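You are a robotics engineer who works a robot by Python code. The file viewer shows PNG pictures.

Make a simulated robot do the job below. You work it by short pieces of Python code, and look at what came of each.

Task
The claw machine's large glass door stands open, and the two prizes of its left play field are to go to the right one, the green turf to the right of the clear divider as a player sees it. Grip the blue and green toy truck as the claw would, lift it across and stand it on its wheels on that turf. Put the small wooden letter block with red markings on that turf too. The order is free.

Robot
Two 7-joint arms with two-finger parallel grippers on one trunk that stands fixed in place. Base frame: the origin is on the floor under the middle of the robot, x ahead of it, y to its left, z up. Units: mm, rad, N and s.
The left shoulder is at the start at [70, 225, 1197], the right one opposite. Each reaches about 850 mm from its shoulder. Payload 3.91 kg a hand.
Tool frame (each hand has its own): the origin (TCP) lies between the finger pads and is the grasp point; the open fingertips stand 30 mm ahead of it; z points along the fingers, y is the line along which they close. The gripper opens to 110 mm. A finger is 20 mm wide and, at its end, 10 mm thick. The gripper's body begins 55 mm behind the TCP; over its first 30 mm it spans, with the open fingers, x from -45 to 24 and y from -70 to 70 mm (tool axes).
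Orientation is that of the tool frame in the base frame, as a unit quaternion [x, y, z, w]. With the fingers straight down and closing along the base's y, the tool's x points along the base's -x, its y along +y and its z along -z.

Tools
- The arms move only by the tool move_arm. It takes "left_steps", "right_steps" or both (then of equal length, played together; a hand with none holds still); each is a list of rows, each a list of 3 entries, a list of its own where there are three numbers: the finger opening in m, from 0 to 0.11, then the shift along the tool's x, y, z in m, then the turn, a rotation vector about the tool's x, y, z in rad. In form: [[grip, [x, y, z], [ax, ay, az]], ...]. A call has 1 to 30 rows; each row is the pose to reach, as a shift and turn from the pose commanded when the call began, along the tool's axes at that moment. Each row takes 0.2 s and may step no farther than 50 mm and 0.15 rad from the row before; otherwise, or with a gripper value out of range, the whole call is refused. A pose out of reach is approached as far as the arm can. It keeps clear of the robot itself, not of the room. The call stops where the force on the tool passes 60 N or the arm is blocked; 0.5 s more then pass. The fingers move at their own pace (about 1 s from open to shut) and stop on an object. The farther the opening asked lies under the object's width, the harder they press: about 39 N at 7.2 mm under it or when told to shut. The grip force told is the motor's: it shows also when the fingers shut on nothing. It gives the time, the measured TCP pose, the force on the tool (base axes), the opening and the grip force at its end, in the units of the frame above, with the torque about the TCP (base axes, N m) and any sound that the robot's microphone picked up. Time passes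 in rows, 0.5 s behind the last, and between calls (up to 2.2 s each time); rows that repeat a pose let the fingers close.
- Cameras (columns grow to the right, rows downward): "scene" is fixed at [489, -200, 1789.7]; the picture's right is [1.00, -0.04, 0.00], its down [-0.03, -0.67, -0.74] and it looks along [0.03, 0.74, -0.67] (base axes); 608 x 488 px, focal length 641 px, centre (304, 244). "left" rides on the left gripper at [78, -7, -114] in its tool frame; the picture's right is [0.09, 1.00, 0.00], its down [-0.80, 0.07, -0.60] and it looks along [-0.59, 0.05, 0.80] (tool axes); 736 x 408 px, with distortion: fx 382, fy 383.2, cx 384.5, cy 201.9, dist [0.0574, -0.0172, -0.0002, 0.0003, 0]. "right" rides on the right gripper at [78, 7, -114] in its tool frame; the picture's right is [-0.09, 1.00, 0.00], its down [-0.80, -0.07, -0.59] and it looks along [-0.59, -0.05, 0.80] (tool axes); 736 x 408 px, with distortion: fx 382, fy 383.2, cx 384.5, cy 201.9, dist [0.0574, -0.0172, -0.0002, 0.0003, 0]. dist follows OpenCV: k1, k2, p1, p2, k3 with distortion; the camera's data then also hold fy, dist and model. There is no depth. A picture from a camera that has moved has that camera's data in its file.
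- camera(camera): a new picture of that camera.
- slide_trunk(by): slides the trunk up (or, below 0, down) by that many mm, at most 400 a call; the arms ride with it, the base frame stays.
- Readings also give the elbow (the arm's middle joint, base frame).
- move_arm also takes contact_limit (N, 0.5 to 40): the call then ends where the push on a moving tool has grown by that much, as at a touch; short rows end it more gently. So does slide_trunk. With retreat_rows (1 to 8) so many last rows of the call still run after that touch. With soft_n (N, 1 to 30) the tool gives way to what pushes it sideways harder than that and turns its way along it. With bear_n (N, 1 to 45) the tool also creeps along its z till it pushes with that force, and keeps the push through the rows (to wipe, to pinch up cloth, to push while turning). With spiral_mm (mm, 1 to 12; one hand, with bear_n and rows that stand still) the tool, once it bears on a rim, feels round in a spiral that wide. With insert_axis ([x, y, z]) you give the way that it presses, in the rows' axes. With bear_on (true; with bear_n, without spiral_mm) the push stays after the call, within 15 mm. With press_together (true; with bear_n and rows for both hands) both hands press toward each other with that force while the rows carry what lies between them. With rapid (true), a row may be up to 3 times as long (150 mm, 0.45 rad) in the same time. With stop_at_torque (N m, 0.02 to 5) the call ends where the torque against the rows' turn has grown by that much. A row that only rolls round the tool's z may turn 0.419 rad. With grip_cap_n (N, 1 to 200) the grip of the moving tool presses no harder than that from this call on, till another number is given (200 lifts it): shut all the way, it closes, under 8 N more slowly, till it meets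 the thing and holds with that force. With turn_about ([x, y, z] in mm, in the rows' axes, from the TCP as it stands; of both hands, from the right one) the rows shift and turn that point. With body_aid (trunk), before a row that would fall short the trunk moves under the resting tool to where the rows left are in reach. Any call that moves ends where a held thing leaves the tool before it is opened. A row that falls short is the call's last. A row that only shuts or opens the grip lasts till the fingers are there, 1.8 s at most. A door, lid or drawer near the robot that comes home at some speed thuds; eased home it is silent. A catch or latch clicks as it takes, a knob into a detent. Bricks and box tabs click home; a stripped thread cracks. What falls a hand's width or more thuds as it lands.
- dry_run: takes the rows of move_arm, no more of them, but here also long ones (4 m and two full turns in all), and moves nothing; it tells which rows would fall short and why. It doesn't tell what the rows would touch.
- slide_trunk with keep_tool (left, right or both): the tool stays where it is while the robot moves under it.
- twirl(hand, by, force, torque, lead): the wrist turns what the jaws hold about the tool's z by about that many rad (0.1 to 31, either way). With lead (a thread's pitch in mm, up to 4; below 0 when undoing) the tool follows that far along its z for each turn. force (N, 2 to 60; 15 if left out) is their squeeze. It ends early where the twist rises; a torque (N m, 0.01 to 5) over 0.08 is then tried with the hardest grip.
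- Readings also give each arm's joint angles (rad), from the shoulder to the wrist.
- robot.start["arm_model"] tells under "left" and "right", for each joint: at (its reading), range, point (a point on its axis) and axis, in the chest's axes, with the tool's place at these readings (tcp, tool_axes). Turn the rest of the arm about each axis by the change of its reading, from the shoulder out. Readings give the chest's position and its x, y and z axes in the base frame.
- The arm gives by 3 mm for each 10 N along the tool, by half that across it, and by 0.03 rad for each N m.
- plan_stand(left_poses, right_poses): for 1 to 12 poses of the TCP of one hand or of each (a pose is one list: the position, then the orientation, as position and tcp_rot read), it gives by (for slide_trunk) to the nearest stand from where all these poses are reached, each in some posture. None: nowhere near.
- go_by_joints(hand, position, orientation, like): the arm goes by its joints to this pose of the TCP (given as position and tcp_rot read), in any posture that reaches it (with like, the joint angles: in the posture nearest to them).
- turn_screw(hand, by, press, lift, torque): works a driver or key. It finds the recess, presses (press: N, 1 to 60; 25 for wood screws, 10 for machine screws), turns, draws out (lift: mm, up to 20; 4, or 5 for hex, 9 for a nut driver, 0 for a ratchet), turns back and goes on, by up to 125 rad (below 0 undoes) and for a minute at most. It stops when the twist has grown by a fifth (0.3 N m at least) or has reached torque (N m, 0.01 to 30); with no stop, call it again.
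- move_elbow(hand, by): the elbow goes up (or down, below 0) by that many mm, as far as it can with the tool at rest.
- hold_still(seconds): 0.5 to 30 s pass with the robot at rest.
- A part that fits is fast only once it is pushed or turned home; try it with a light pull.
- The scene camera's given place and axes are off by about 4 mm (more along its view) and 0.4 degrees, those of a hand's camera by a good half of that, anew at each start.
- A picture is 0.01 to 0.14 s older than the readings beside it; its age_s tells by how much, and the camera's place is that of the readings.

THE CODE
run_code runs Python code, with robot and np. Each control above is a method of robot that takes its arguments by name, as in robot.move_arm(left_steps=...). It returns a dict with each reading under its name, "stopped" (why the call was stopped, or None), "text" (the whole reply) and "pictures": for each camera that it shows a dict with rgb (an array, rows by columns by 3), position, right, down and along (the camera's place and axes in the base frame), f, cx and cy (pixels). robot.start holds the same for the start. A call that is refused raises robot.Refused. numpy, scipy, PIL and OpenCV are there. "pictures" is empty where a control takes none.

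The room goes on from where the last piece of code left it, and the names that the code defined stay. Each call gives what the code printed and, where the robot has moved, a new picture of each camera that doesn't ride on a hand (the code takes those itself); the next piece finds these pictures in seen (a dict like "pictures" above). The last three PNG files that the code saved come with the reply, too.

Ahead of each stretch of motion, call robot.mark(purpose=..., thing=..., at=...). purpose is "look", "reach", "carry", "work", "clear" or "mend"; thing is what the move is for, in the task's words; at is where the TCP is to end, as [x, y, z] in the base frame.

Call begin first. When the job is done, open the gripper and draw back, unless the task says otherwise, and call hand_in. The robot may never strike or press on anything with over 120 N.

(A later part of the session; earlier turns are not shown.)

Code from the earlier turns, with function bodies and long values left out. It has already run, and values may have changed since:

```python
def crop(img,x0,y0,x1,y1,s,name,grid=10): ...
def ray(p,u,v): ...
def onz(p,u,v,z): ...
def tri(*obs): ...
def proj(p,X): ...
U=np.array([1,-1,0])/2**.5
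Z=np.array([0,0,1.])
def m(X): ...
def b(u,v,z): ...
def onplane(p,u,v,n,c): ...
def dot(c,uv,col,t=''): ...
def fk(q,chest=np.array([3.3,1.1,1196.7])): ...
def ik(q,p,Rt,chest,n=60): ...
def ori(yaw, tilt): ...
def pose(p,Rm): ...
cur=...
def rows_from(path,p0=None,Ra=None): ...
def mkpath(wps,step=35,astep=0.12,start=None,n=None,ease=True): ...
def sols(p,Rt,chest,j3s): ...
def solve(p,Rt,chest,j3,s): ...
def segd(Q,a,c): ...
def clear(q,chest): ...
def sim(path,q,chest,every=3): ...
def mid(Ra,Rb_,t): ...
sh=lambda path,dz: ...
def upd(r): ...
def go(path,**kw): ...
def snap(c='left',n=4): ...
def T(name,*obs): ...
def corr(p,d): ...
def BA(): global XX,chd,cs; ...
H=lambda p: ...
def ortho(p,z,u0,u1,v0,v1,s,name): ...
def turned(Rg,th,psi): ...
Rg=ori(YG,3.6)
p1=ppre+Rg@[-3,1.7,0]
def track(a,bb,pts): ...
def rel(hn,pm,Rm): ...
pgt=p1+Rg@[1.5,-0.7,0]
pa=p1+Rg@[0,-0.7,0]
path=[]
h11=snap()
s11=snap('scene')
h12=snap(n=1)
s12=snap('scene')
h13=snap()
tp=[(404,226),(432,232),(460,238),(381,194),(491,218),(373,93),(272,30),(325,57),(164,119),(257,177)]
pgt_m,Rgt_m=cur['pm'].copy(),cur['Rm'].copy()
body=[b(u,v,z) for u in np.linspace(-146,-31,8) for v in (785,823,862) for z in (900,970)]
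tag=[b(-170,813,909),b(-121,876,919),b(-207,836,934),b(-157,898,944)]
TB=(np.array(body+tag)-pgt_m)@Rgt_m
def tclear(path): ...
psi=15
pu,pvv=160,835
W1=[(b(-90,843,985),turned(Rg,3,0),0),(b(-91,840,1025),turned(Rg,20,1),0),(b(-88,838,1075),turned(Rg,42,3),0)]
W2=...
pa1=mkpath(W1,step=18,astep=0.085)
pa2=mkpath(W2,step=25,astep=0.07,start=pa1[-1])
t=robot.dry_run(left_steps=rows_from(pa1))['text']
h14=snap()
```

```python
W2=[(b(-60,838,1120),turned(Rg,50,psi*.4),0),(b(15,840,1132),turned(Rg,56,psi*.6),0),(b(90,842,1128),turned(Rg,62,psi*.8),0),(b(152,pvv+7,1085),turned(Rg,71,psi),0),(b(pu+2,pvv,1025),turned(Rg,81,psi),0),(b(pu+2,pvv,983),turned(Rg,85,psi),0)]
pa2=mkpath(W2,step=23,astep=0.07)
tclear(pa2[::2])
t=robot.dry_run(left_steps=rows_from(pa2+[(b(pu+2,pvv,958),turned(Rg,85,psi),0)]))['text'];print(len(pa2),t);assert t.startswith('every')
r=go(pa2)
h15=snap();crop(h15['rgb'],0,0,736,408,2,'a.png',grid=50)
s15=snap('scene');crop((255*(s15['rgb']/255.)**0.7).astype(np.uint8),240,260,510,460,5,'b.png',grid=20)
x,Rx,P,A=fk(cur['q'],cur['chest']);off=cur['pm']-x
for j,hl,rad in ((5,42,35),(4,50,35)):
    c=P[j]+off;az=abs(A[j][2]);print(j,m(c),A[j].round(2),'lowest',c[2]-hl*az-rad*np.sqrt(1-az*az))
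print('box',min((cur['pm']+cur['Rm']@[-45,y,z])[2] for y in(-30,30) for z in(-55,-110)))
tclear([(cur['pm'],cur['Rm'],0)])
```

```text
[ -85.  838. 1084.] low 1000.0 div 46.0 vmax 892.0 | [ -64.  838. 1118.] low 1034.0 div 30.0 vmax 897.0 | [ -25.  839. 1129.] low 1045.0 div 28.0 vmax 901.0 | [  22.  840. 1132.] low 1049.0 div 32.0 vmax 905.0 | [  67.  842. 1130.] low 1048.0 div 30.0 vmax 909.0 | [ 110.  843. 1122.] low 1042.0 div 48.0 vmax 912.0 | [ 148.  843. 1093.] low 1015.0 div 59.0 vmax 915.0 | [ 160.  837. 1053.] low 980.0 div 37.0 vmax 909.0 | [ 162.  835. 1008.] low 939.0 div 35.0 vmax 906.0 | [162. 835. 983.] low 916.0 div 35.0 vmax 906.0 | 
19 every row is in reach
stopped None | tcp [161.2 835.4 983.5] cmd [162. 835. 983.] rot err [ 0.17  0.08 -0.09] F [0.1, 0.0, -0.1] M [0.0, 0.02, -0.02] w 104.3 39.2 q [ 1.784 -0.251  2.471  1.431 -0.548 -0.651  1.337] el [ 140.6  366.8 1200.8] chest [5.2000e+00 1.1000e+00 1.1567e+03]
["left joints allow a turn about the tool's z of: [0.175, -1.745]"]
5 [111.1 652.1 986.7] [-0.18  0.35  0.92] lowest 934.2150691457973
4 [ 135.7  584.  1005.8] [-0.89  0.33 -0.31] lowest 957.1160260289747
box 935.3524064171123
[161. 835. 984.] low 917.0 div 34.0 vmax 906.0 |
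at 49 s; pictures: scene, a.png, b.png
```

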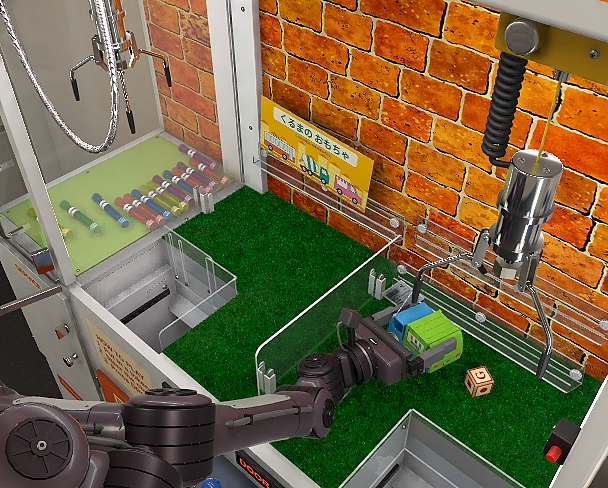

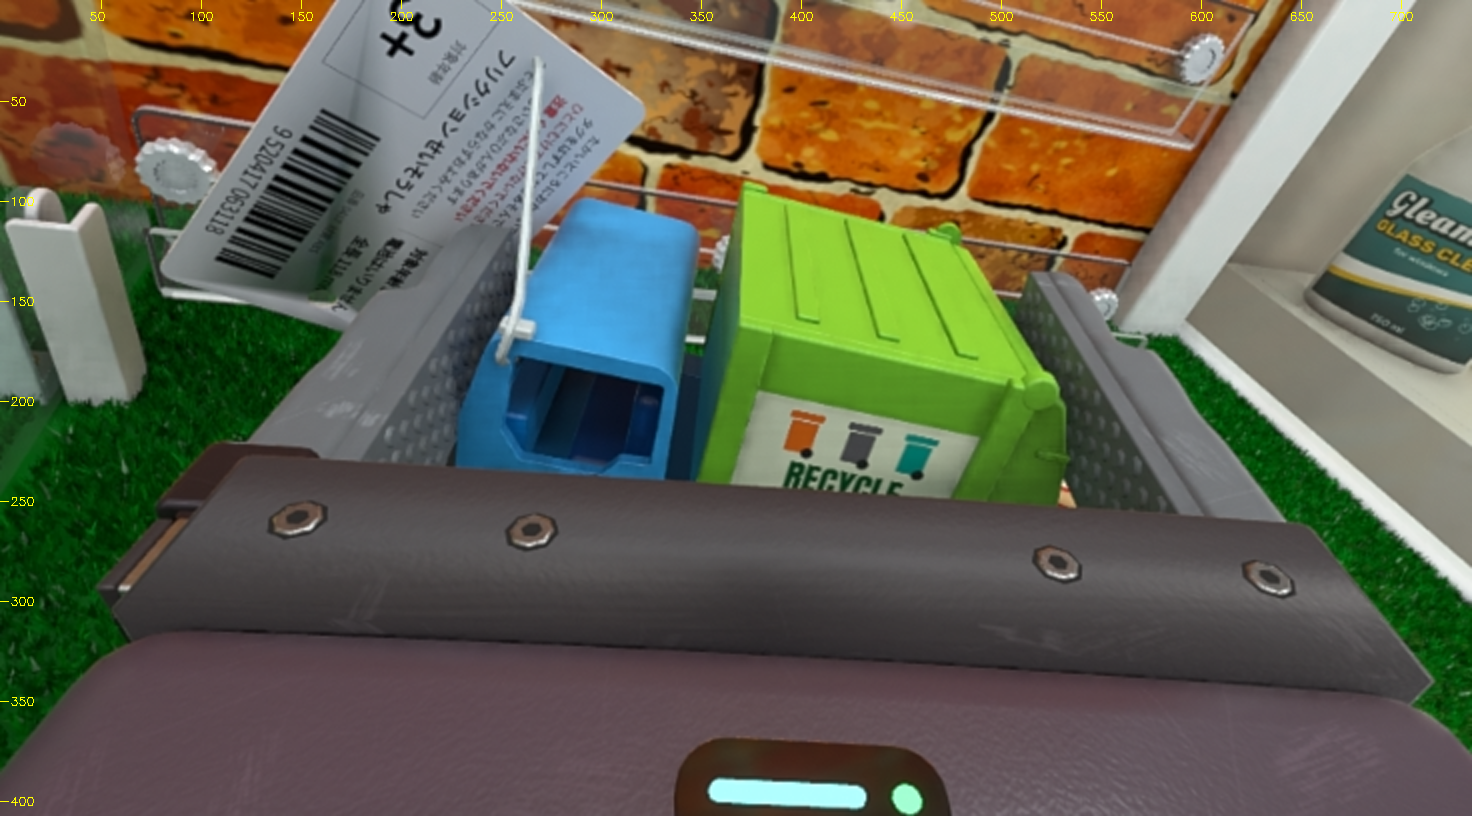

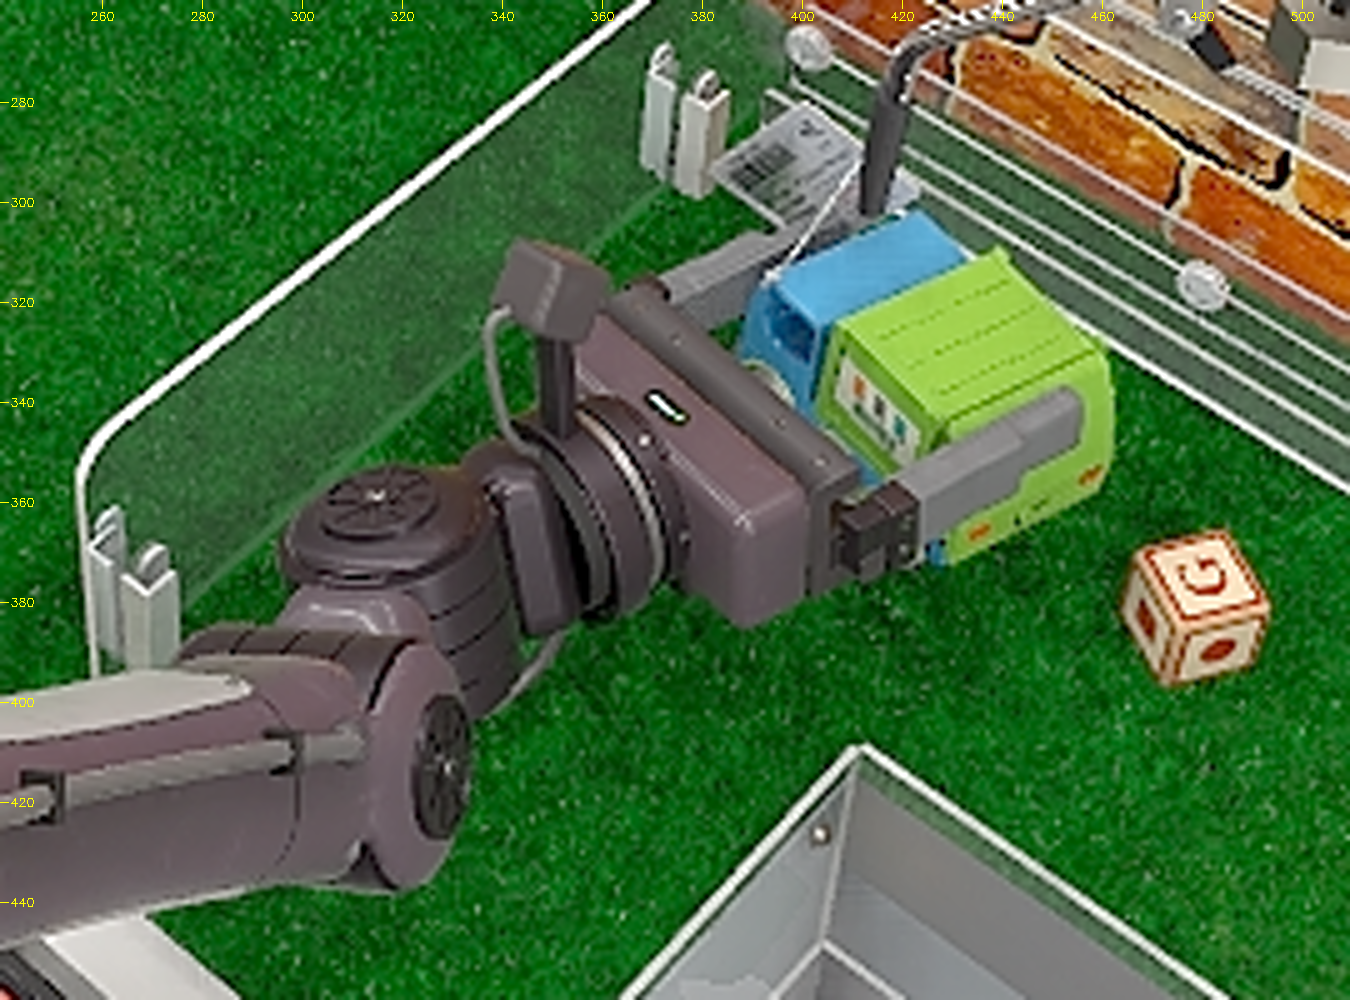

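```python
Rf=turned(Rg,86.5,psi)
path=[(b(pu+2,pvv,z),turned(Rg,th,psi),0) for z,th in [(979,85.4),(974.5,85.9),(970.5,86.3),(967.5,86.5),(965.5,86.5),(964,86.5),(962.5,86.5),(961,86.5),(959.5,86.5)]]
t=robot.dry_run(left_steps=rows_from(path))['text'];print(t);assert t.startswith('every')
r=go(path,contact_limit=3)
h16=snap();crop(h16['rgb'],0,0,736,408,2,'a.png',grid=50)
print((track(h15,h16,tp)-tp).round(1).tolist())
tclear([(cur['pm'],cur['Rm'],0)])
pf=cur['pm'].copy();back=-Rf[:,2]
for nm,wps in {
 'A':[(pf+back*50+Z*10,Rf,.11),(b(135,778,1060),ori(14,75),.11),(b(40,740,1105),ori(8,58),.11),(b(-70,640,1110),ori(0,40),.11)],
 'B':[(pf+back*50+Z*10,Rf,.11),(b(135,780,1065),ori(22,80),.11),(b(20,750,1105),ori(15,60),.11),(b(-90,660,1100),ori(5,40),.11)],
 'C':[(pf+back*55+Z*10,Rf,.11)]}.items():
    pp=mkpath(wps,step=25,start=(pf,Rf,.11));print(nm,len(pp),robot.dry_run(left_steps=rows_from(pp,pf,Rf))['text'])
```

```text
every row is in reach
stopped stopped in row 9 (left hand): the force on the tool changed by as much as was asked; the commanded pose now lies on the row's line, as far along as the tool got | tcp [162.6 834.  961.9] cmd [162.  835.  959.5] rot err [0.06 0.13 0.09] F [0.9, 0.5, 0.5] M [0.08, -0.09, 0.01] w 104.3 39.5 q [ 1.676 -0.264  2.431  1.372 -0.635 -0.63   1.442] el [ 146.   367.2 1175. ] chest [   4.3    1.3 1157.3]
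["left joints allow a turn about the tool's z of: [0.698, -1.571]", "stopped in row 9 (left hand): the force on the tool changed by as much as was asked; the commanded pose now lies on the row's line, as far along as the tool got"]
[[0.0, -0.0], [0.1, -0.0], [-0.0, 0.0], [0.2, 0.2], [-0.5, 0.2], [0.3, -4.1], [0.0, 0.0], [1.0, -20.4], [0.2, -0.1], [0.1, -0.2]]
[163. 834. 962.] low 897.0 div 35.0 vmax 905.0 | 
A 19 left hand would fall short: row 3, 4, 5, 6, 7, 8, 9, 10, 11, 12, 13, 14, 15, 16, 17, 18, 19 (row 3: the arm would meet the other arm; short by 6.0 mm and 0.0 rad; another posture of the arm reaches the last pose; with body_aid the robot looks for a place from which the rows are in reach)
B 19 left hand would fall short: row 3, 4, 5, 6, 7, 8, 9, 10, 11, 12, 13, 14, 15, 16, 17, 18, 19 (row 3: the arm would meet the other arm; short by 7.0 mm and 0.0 rad; another posture of the arm reaches the last pose; with body_aid the robot looks for a place from which the rows are in reach)
C 5 left hand would fall short: row 4, 5 (row 4: the arm would meet the other arm; short by 5.0 mm and 0.0 rad; another posture of the arm reaches the last pose; with body_aid the robot looks for a place from which the rows are in reach)
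at 52 s; pictures: scene, a.png
```

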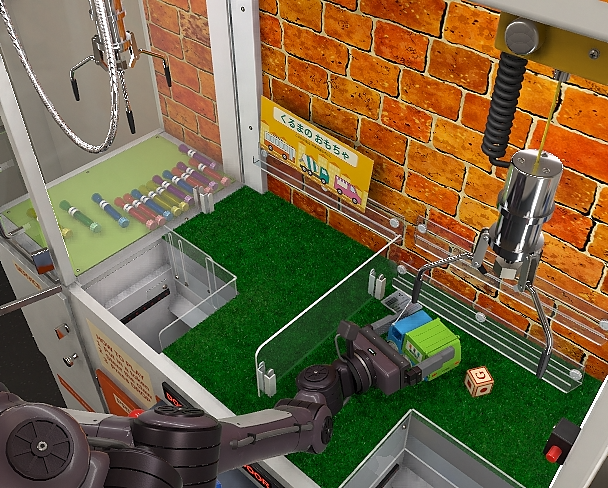

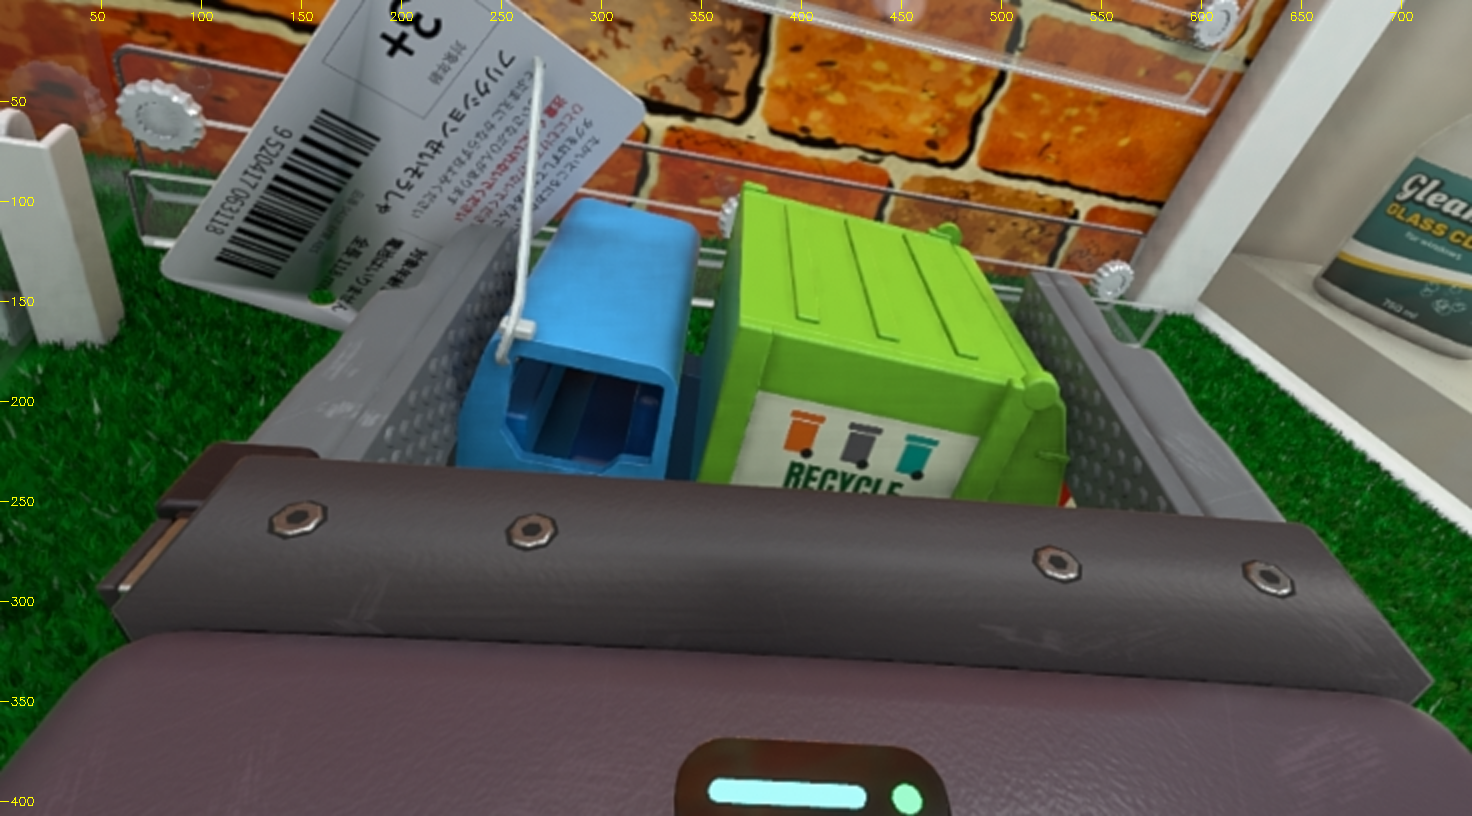

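```python
cur['p']=b(pu+2,pvv,961.3);cur['R']=Rf
robot.mark(purpose='clear',thing='blue and green toy truck',at=[float(x) for x in cur['p']])
r=go([(cur['p'],Rf,0.11)])
h17=snap();crop(h17['rgb'],0,0,736,408,2,'a.png',grid=50)
s17=snap('scene');crop((255*(s17['rgb']/255.)**0.7).astype(np.uint8),340,270,510,410,7,'b.png',grid=20)
pf=cur['p'].copy()
opts={}
for bk in (22,30,38):
  for up in (6,14):
    opts[(bk,up)]=[(pf+back*bk+Z*up,turned(Rg,86,psi),.11),(pf+back*bk+Z*60,turned(Rg,80,psi),.11),(pf+back*bk+Z*110-U*20,turned(Rg,70,psi),.11),(b(30,780,1100),ori(10,55),.11),(b(-100,660,1100),ori(0,30),.11)]
for nm,wps in opts.items():
    pp=mkpath(wps,step=22);print(nm,len(pp),robot.dry_run(left_steps=rows_from(pp))['text'][:190])
```

```text
stopped None | tcp [161.6 835.8 963.1] cmd [162.  835.  961.3] rot err [0.14 0.12 0.02] F [0.2, 0.4, 0.0] M [0.02, -0.01, -0.02] w 110.0 0.0 q [ 1.676 -0.262  2.431  1.375 -0.634 -0.632  1.443] el [ 146.   367.2 1175. ] chest [   4.4    1.4 1157.3]
["left joints allow a turn about the tool's z of: [0.698, -1.571]"]
(22, 6) 22 every row is in reach
(22, 14) 21 every row is in reach
(30, 6) 22 every row is in reach
(30, 14) 22 every row is in reach
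(38, 6) 22 every row is in reach
(38, 14) 22 left hand would fall short: row 6 (row 6: the arm would meet the robot's body; short by 11.0 mm and 0.035 rad; another posture of the arm reaches the last pose; with body_aid the robot looks
at 53 s; pictures: scene, a.png, b.png
```

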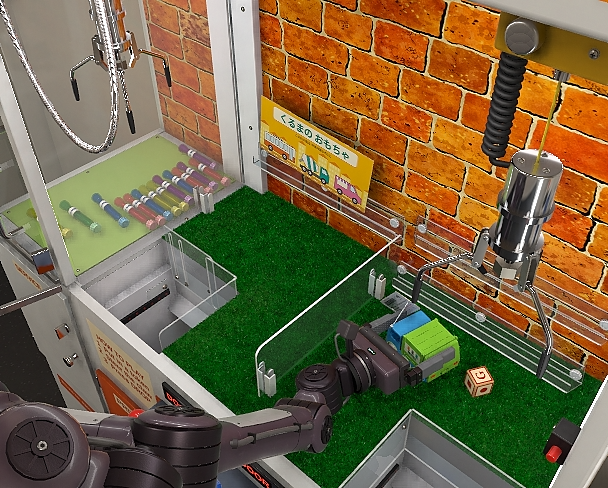

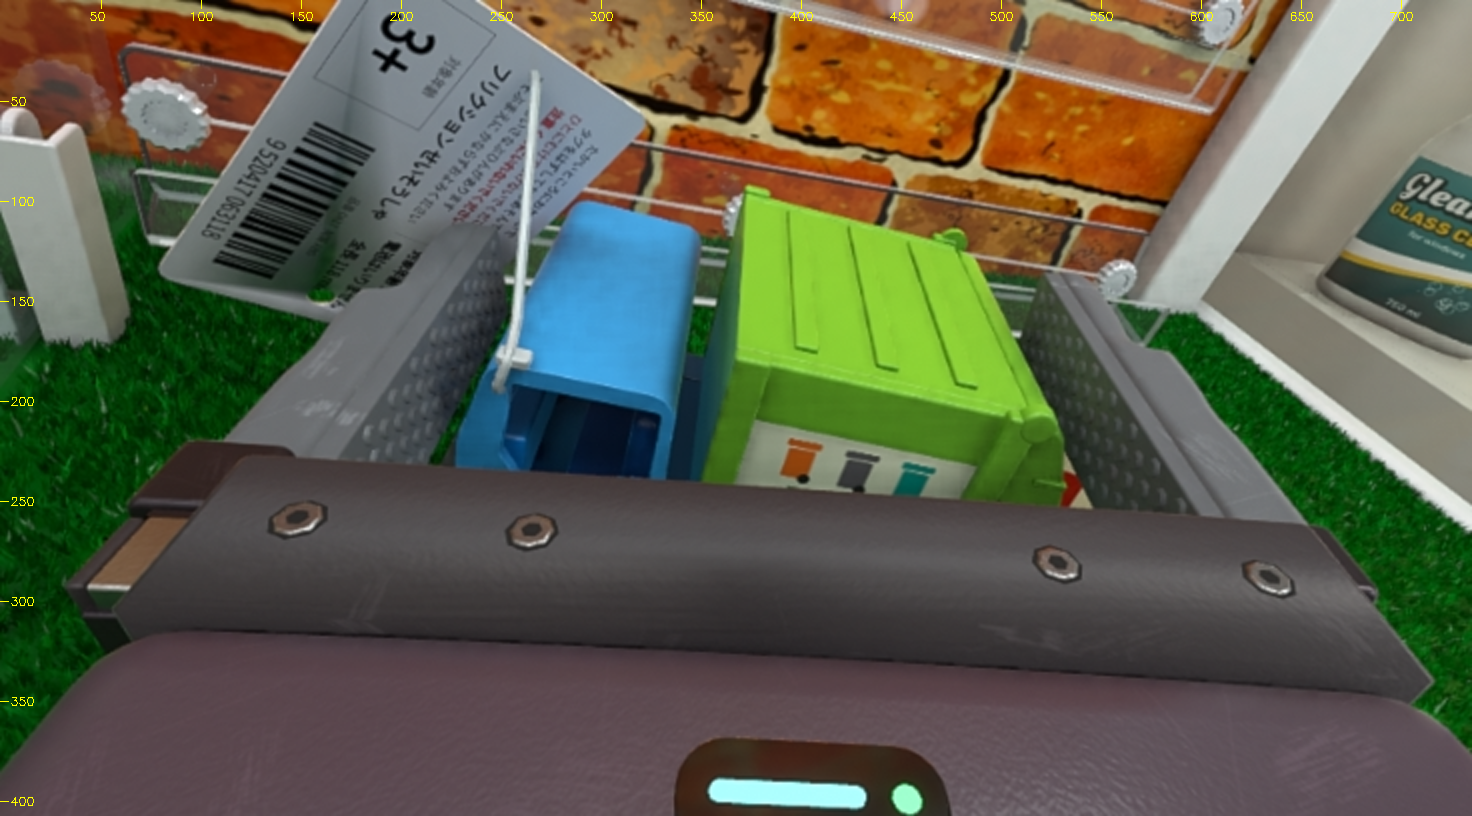

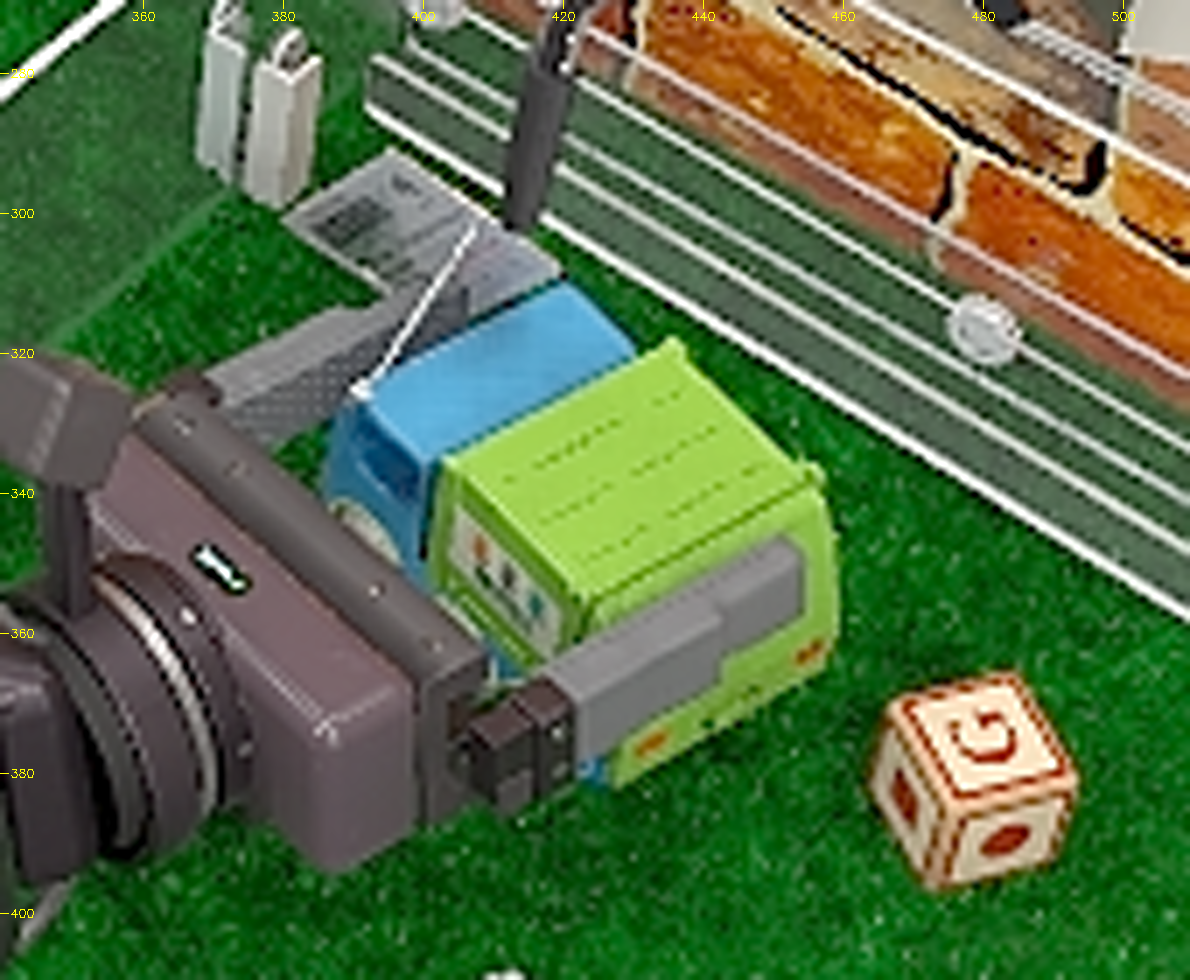

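```python
bk=32
first=[(pf+back*d+Z*h,Rf,.11) for d,h in [(5,1),(14,2.5),(23,4),(29,7),(32,14)]]
pend=b(-50,650,1100)
rest=mkpath([(pf+back*bk+Z*65,turned(Rg,80,psi),.11),(pf+back*(bk+4)+Z*120-U*15,turned(Rg,69,psi),.11),(b(45,765,1108),ori(10,54),.11),(pend,ori(0,32),.11)],step=24,start=first[-1])
path=first+rest
q=sim(path,cur['q'],cur['chest'],2)
t=robot.dry_run(left_steps=rows_from(path))['text'];print(len(path),t)
qq=cur['q'];mn=999
for p,Rm,g in path:
    qq,e=ik(qq,p,Rm,cur['chest']);mn=min(mn,min(clear(qq,cur['chest'])))
print('min clear',mn)
if t.startswith('every') and mn>15:
    robot.mark(purpose='clear',thing='blue and green toy truck',at=[float(x) for x in pend])
    r=go(path)
    h18=snap();crop(h18['rgb'],0,0,736,408,2,'a.png',grid=50)
    s18=snap('scene');crop(s18['rgb'],340,270,510,410,7,'b.png',grid=20)
```

```text
0 tcp [161. 830. 962.] j6 [111. 647. 962.] j5 [135. 577. 975.] el [ 145.  370. 1172.] [ 1.67 -0.26  2.44  1.37 -0.64 -0.63  1.44] 0.0 [431, 397, 360, 227, 47]
2 tcp [156. 813. 965.] j6 [106. 630. 965.] j5 [133. 561. 977.] el [ 150.  360. 1180.] [ 1.7  -0.3   2.46  1.46 -0.67 -0.66  1.48] 0.0 [422, 401, 364, 231, 42]
4 tcp [154. 804. 975.] j6 [103. 621. 975.] j5 [131. 552. 986.] el [ 154.  352. 1189.] [ 1.73 -0.33  2.46  1.52 -0.68 -0.67  1.49] 0.0 [414, 398, 365, 230, 37]
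6 tcp [ 154.  804. 1000.] j6 [ 104.  621. 1010.] j5 [ 130.  553. 1027.] el [ 157.  338. 1213.] [ 1.82 -0.37  2.41  1.59 -0.51 -0.65  1.43] 0.0 [401, 382, 355, 213, 34]
8 tcp [ 151.  804. 1046.] j6 [ 102.  623. 1078.] j5 [ 121.  558. 1110.] el [ 150.  320. 1265.] [ 2.01 -0.4   2.37  1.68 -0.18 -0.58  1.2 ] 0.0 [367, 342, 315, 158, 40]
10 tcp [ 135.  800. 1083.] j6 [  88.  626. 1143.] j5 [  96.  564. 1185.] el [ 135.  307. 1304.] [ 2.16 -0.4   2.28  1.73  0.15 -0.44  0.99] 0.0 [328, 292, 257, 123, 64]
12 tcp [  96.  790. 1100.] j6 [  57.  625. 1184.] j5 [  59.  567. 1232.] el [ 123.  304. 1324.] [ 2.23 -0.38  2.17  1.77  0.39 -0.31  0.81] 0.0 [282, 241, 205, 140, 82]
14 tcp [  51.  770. 1108.] j6 [  22.  616. 1215.] j5 [  20.  561. 1266.] el [ 111.  301. 1342.] [ 2.3  -0.36  2.08  1.83  0.57 -0.17  0.64] 0.0 [241, 196, 157, 177, 99]
16 tcp [  21.  741. 1108.] j6 [1.000e+00 5.990e+02 1.233e+03] j5 [  -4.  545. 1285.] el [ 104.  290. 1354.] [ 2.36 -0.37  2.03  1.9   0.67 -0.04  0.58] 0.0 [220, 173, 130, 185, 107]
18 tcp [  -8.  709. 1107.] j6 [ -20.  582. 1248.] j5 [ -28.  528. 1299.] el [  97.  280. 1366.] [ 2.41 -0.38  1.99  1.97  0.74  0.08  0.55] 0.0 [197, 156, 106, 164, 116]
20 tcp [ -36.  672. 1103.] j6 [ -40.  562. 1258.] j5 [ -49.  508. 1309.] el [  91.  268. 1375.] [ 2.46 -0.4   1.94  2.04  0.8   0.21  0.52] 0.0 [179, 136, 89, 147, 118]
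22 tcp [ -50.  650. 1100.] j6 [ -50.  549. 1261.] j5 [ -60.  495. 1312.] el [  83.  259. 1384.] [ 2.52 -0.4   1.95  2.09  0.79  0.29  0.49] 0.5 [172, 127, 86, 141, 118]
23 every row is in reach
min clear 34
stopped None | tcp [ -49.7  650.5 1101.1] cmd [ -50.  650. 1100.] rot err [ 0.12 -0.01  0.28] F [0.9, 0.1, 0.4] M [-0.01, -0.02, -0.04] w 110.0 0.1 q [ 2.768 -0.297  2.194  2.119  0.485  0.361  0.361] el [  23.7  241.2 1422.2] chest [   4.5    1.3 1156.8]
["left joints allow a turn about the tool's z of: [0.0, -2.618]"]
at 58 s; pictures: scene, a.png, b.png
```

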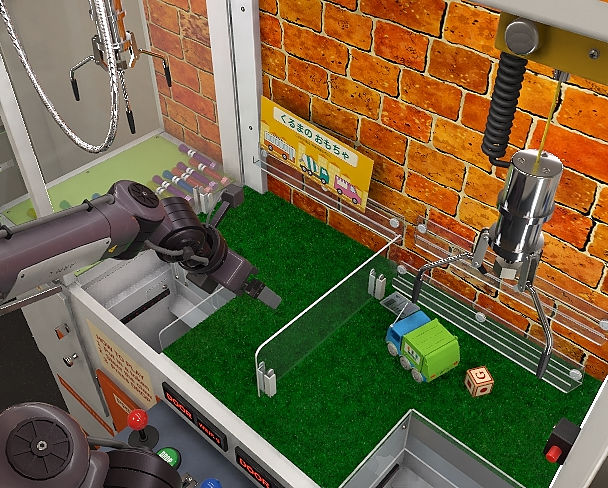

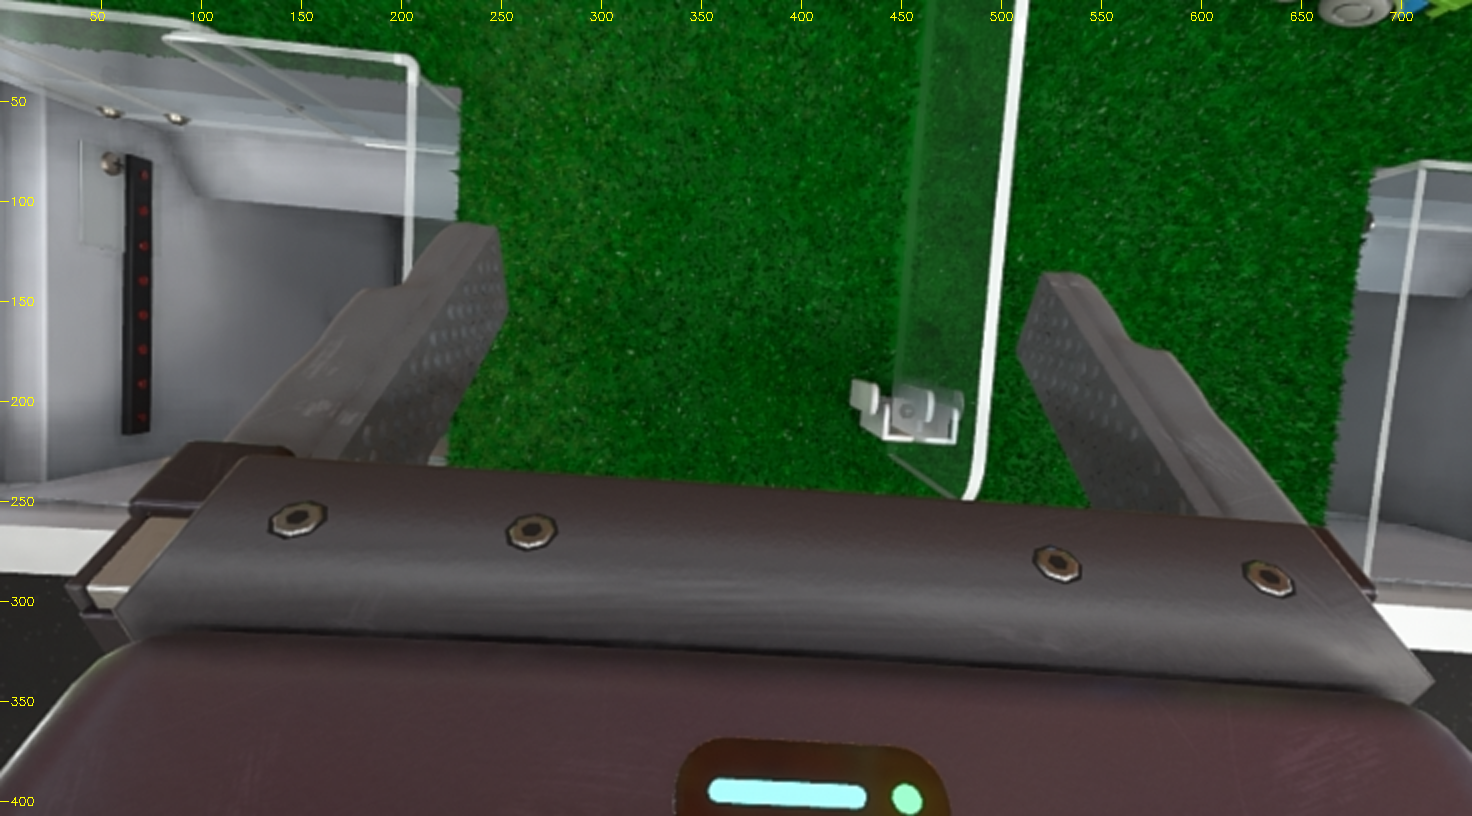

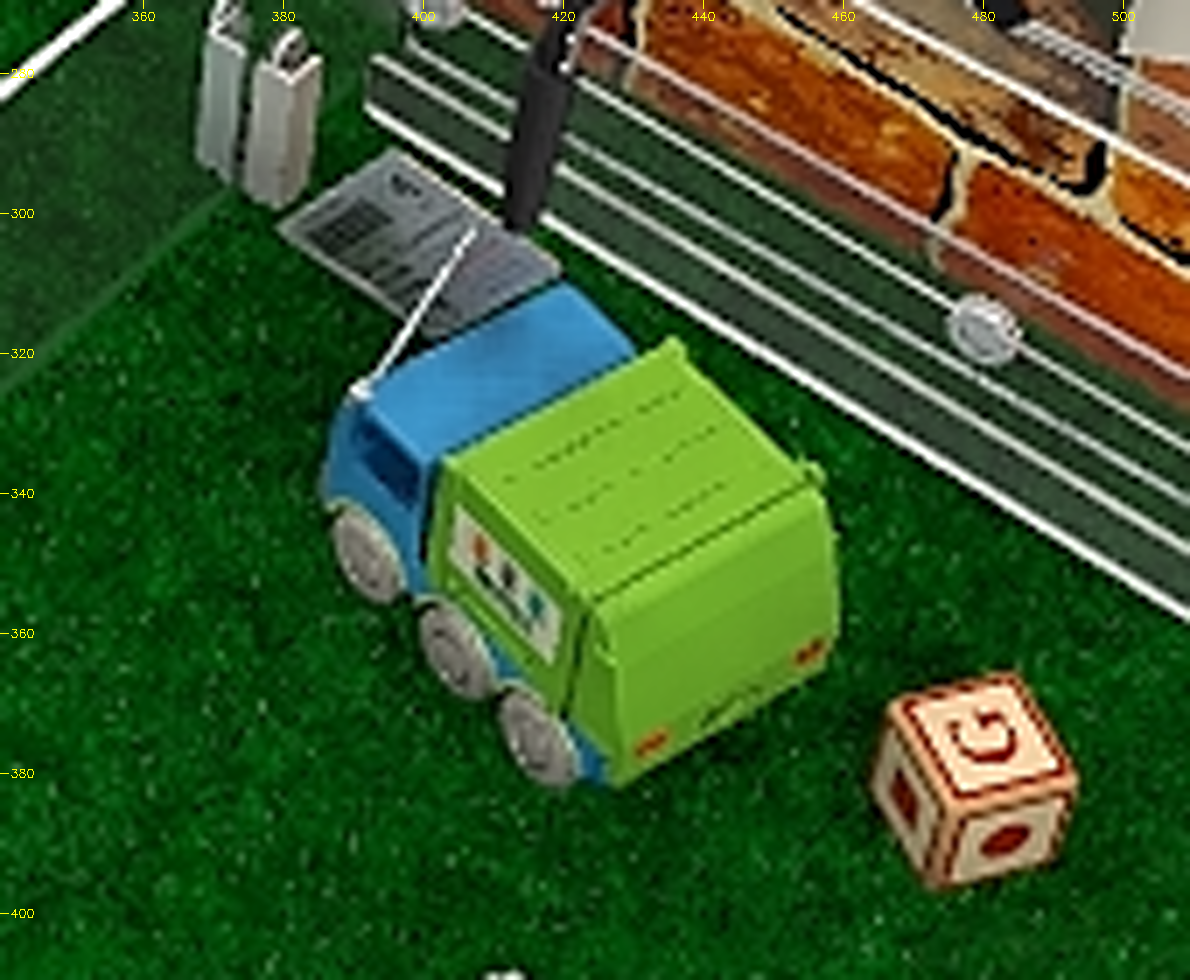

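Request:
hand_in()

```text
Handed in.
```

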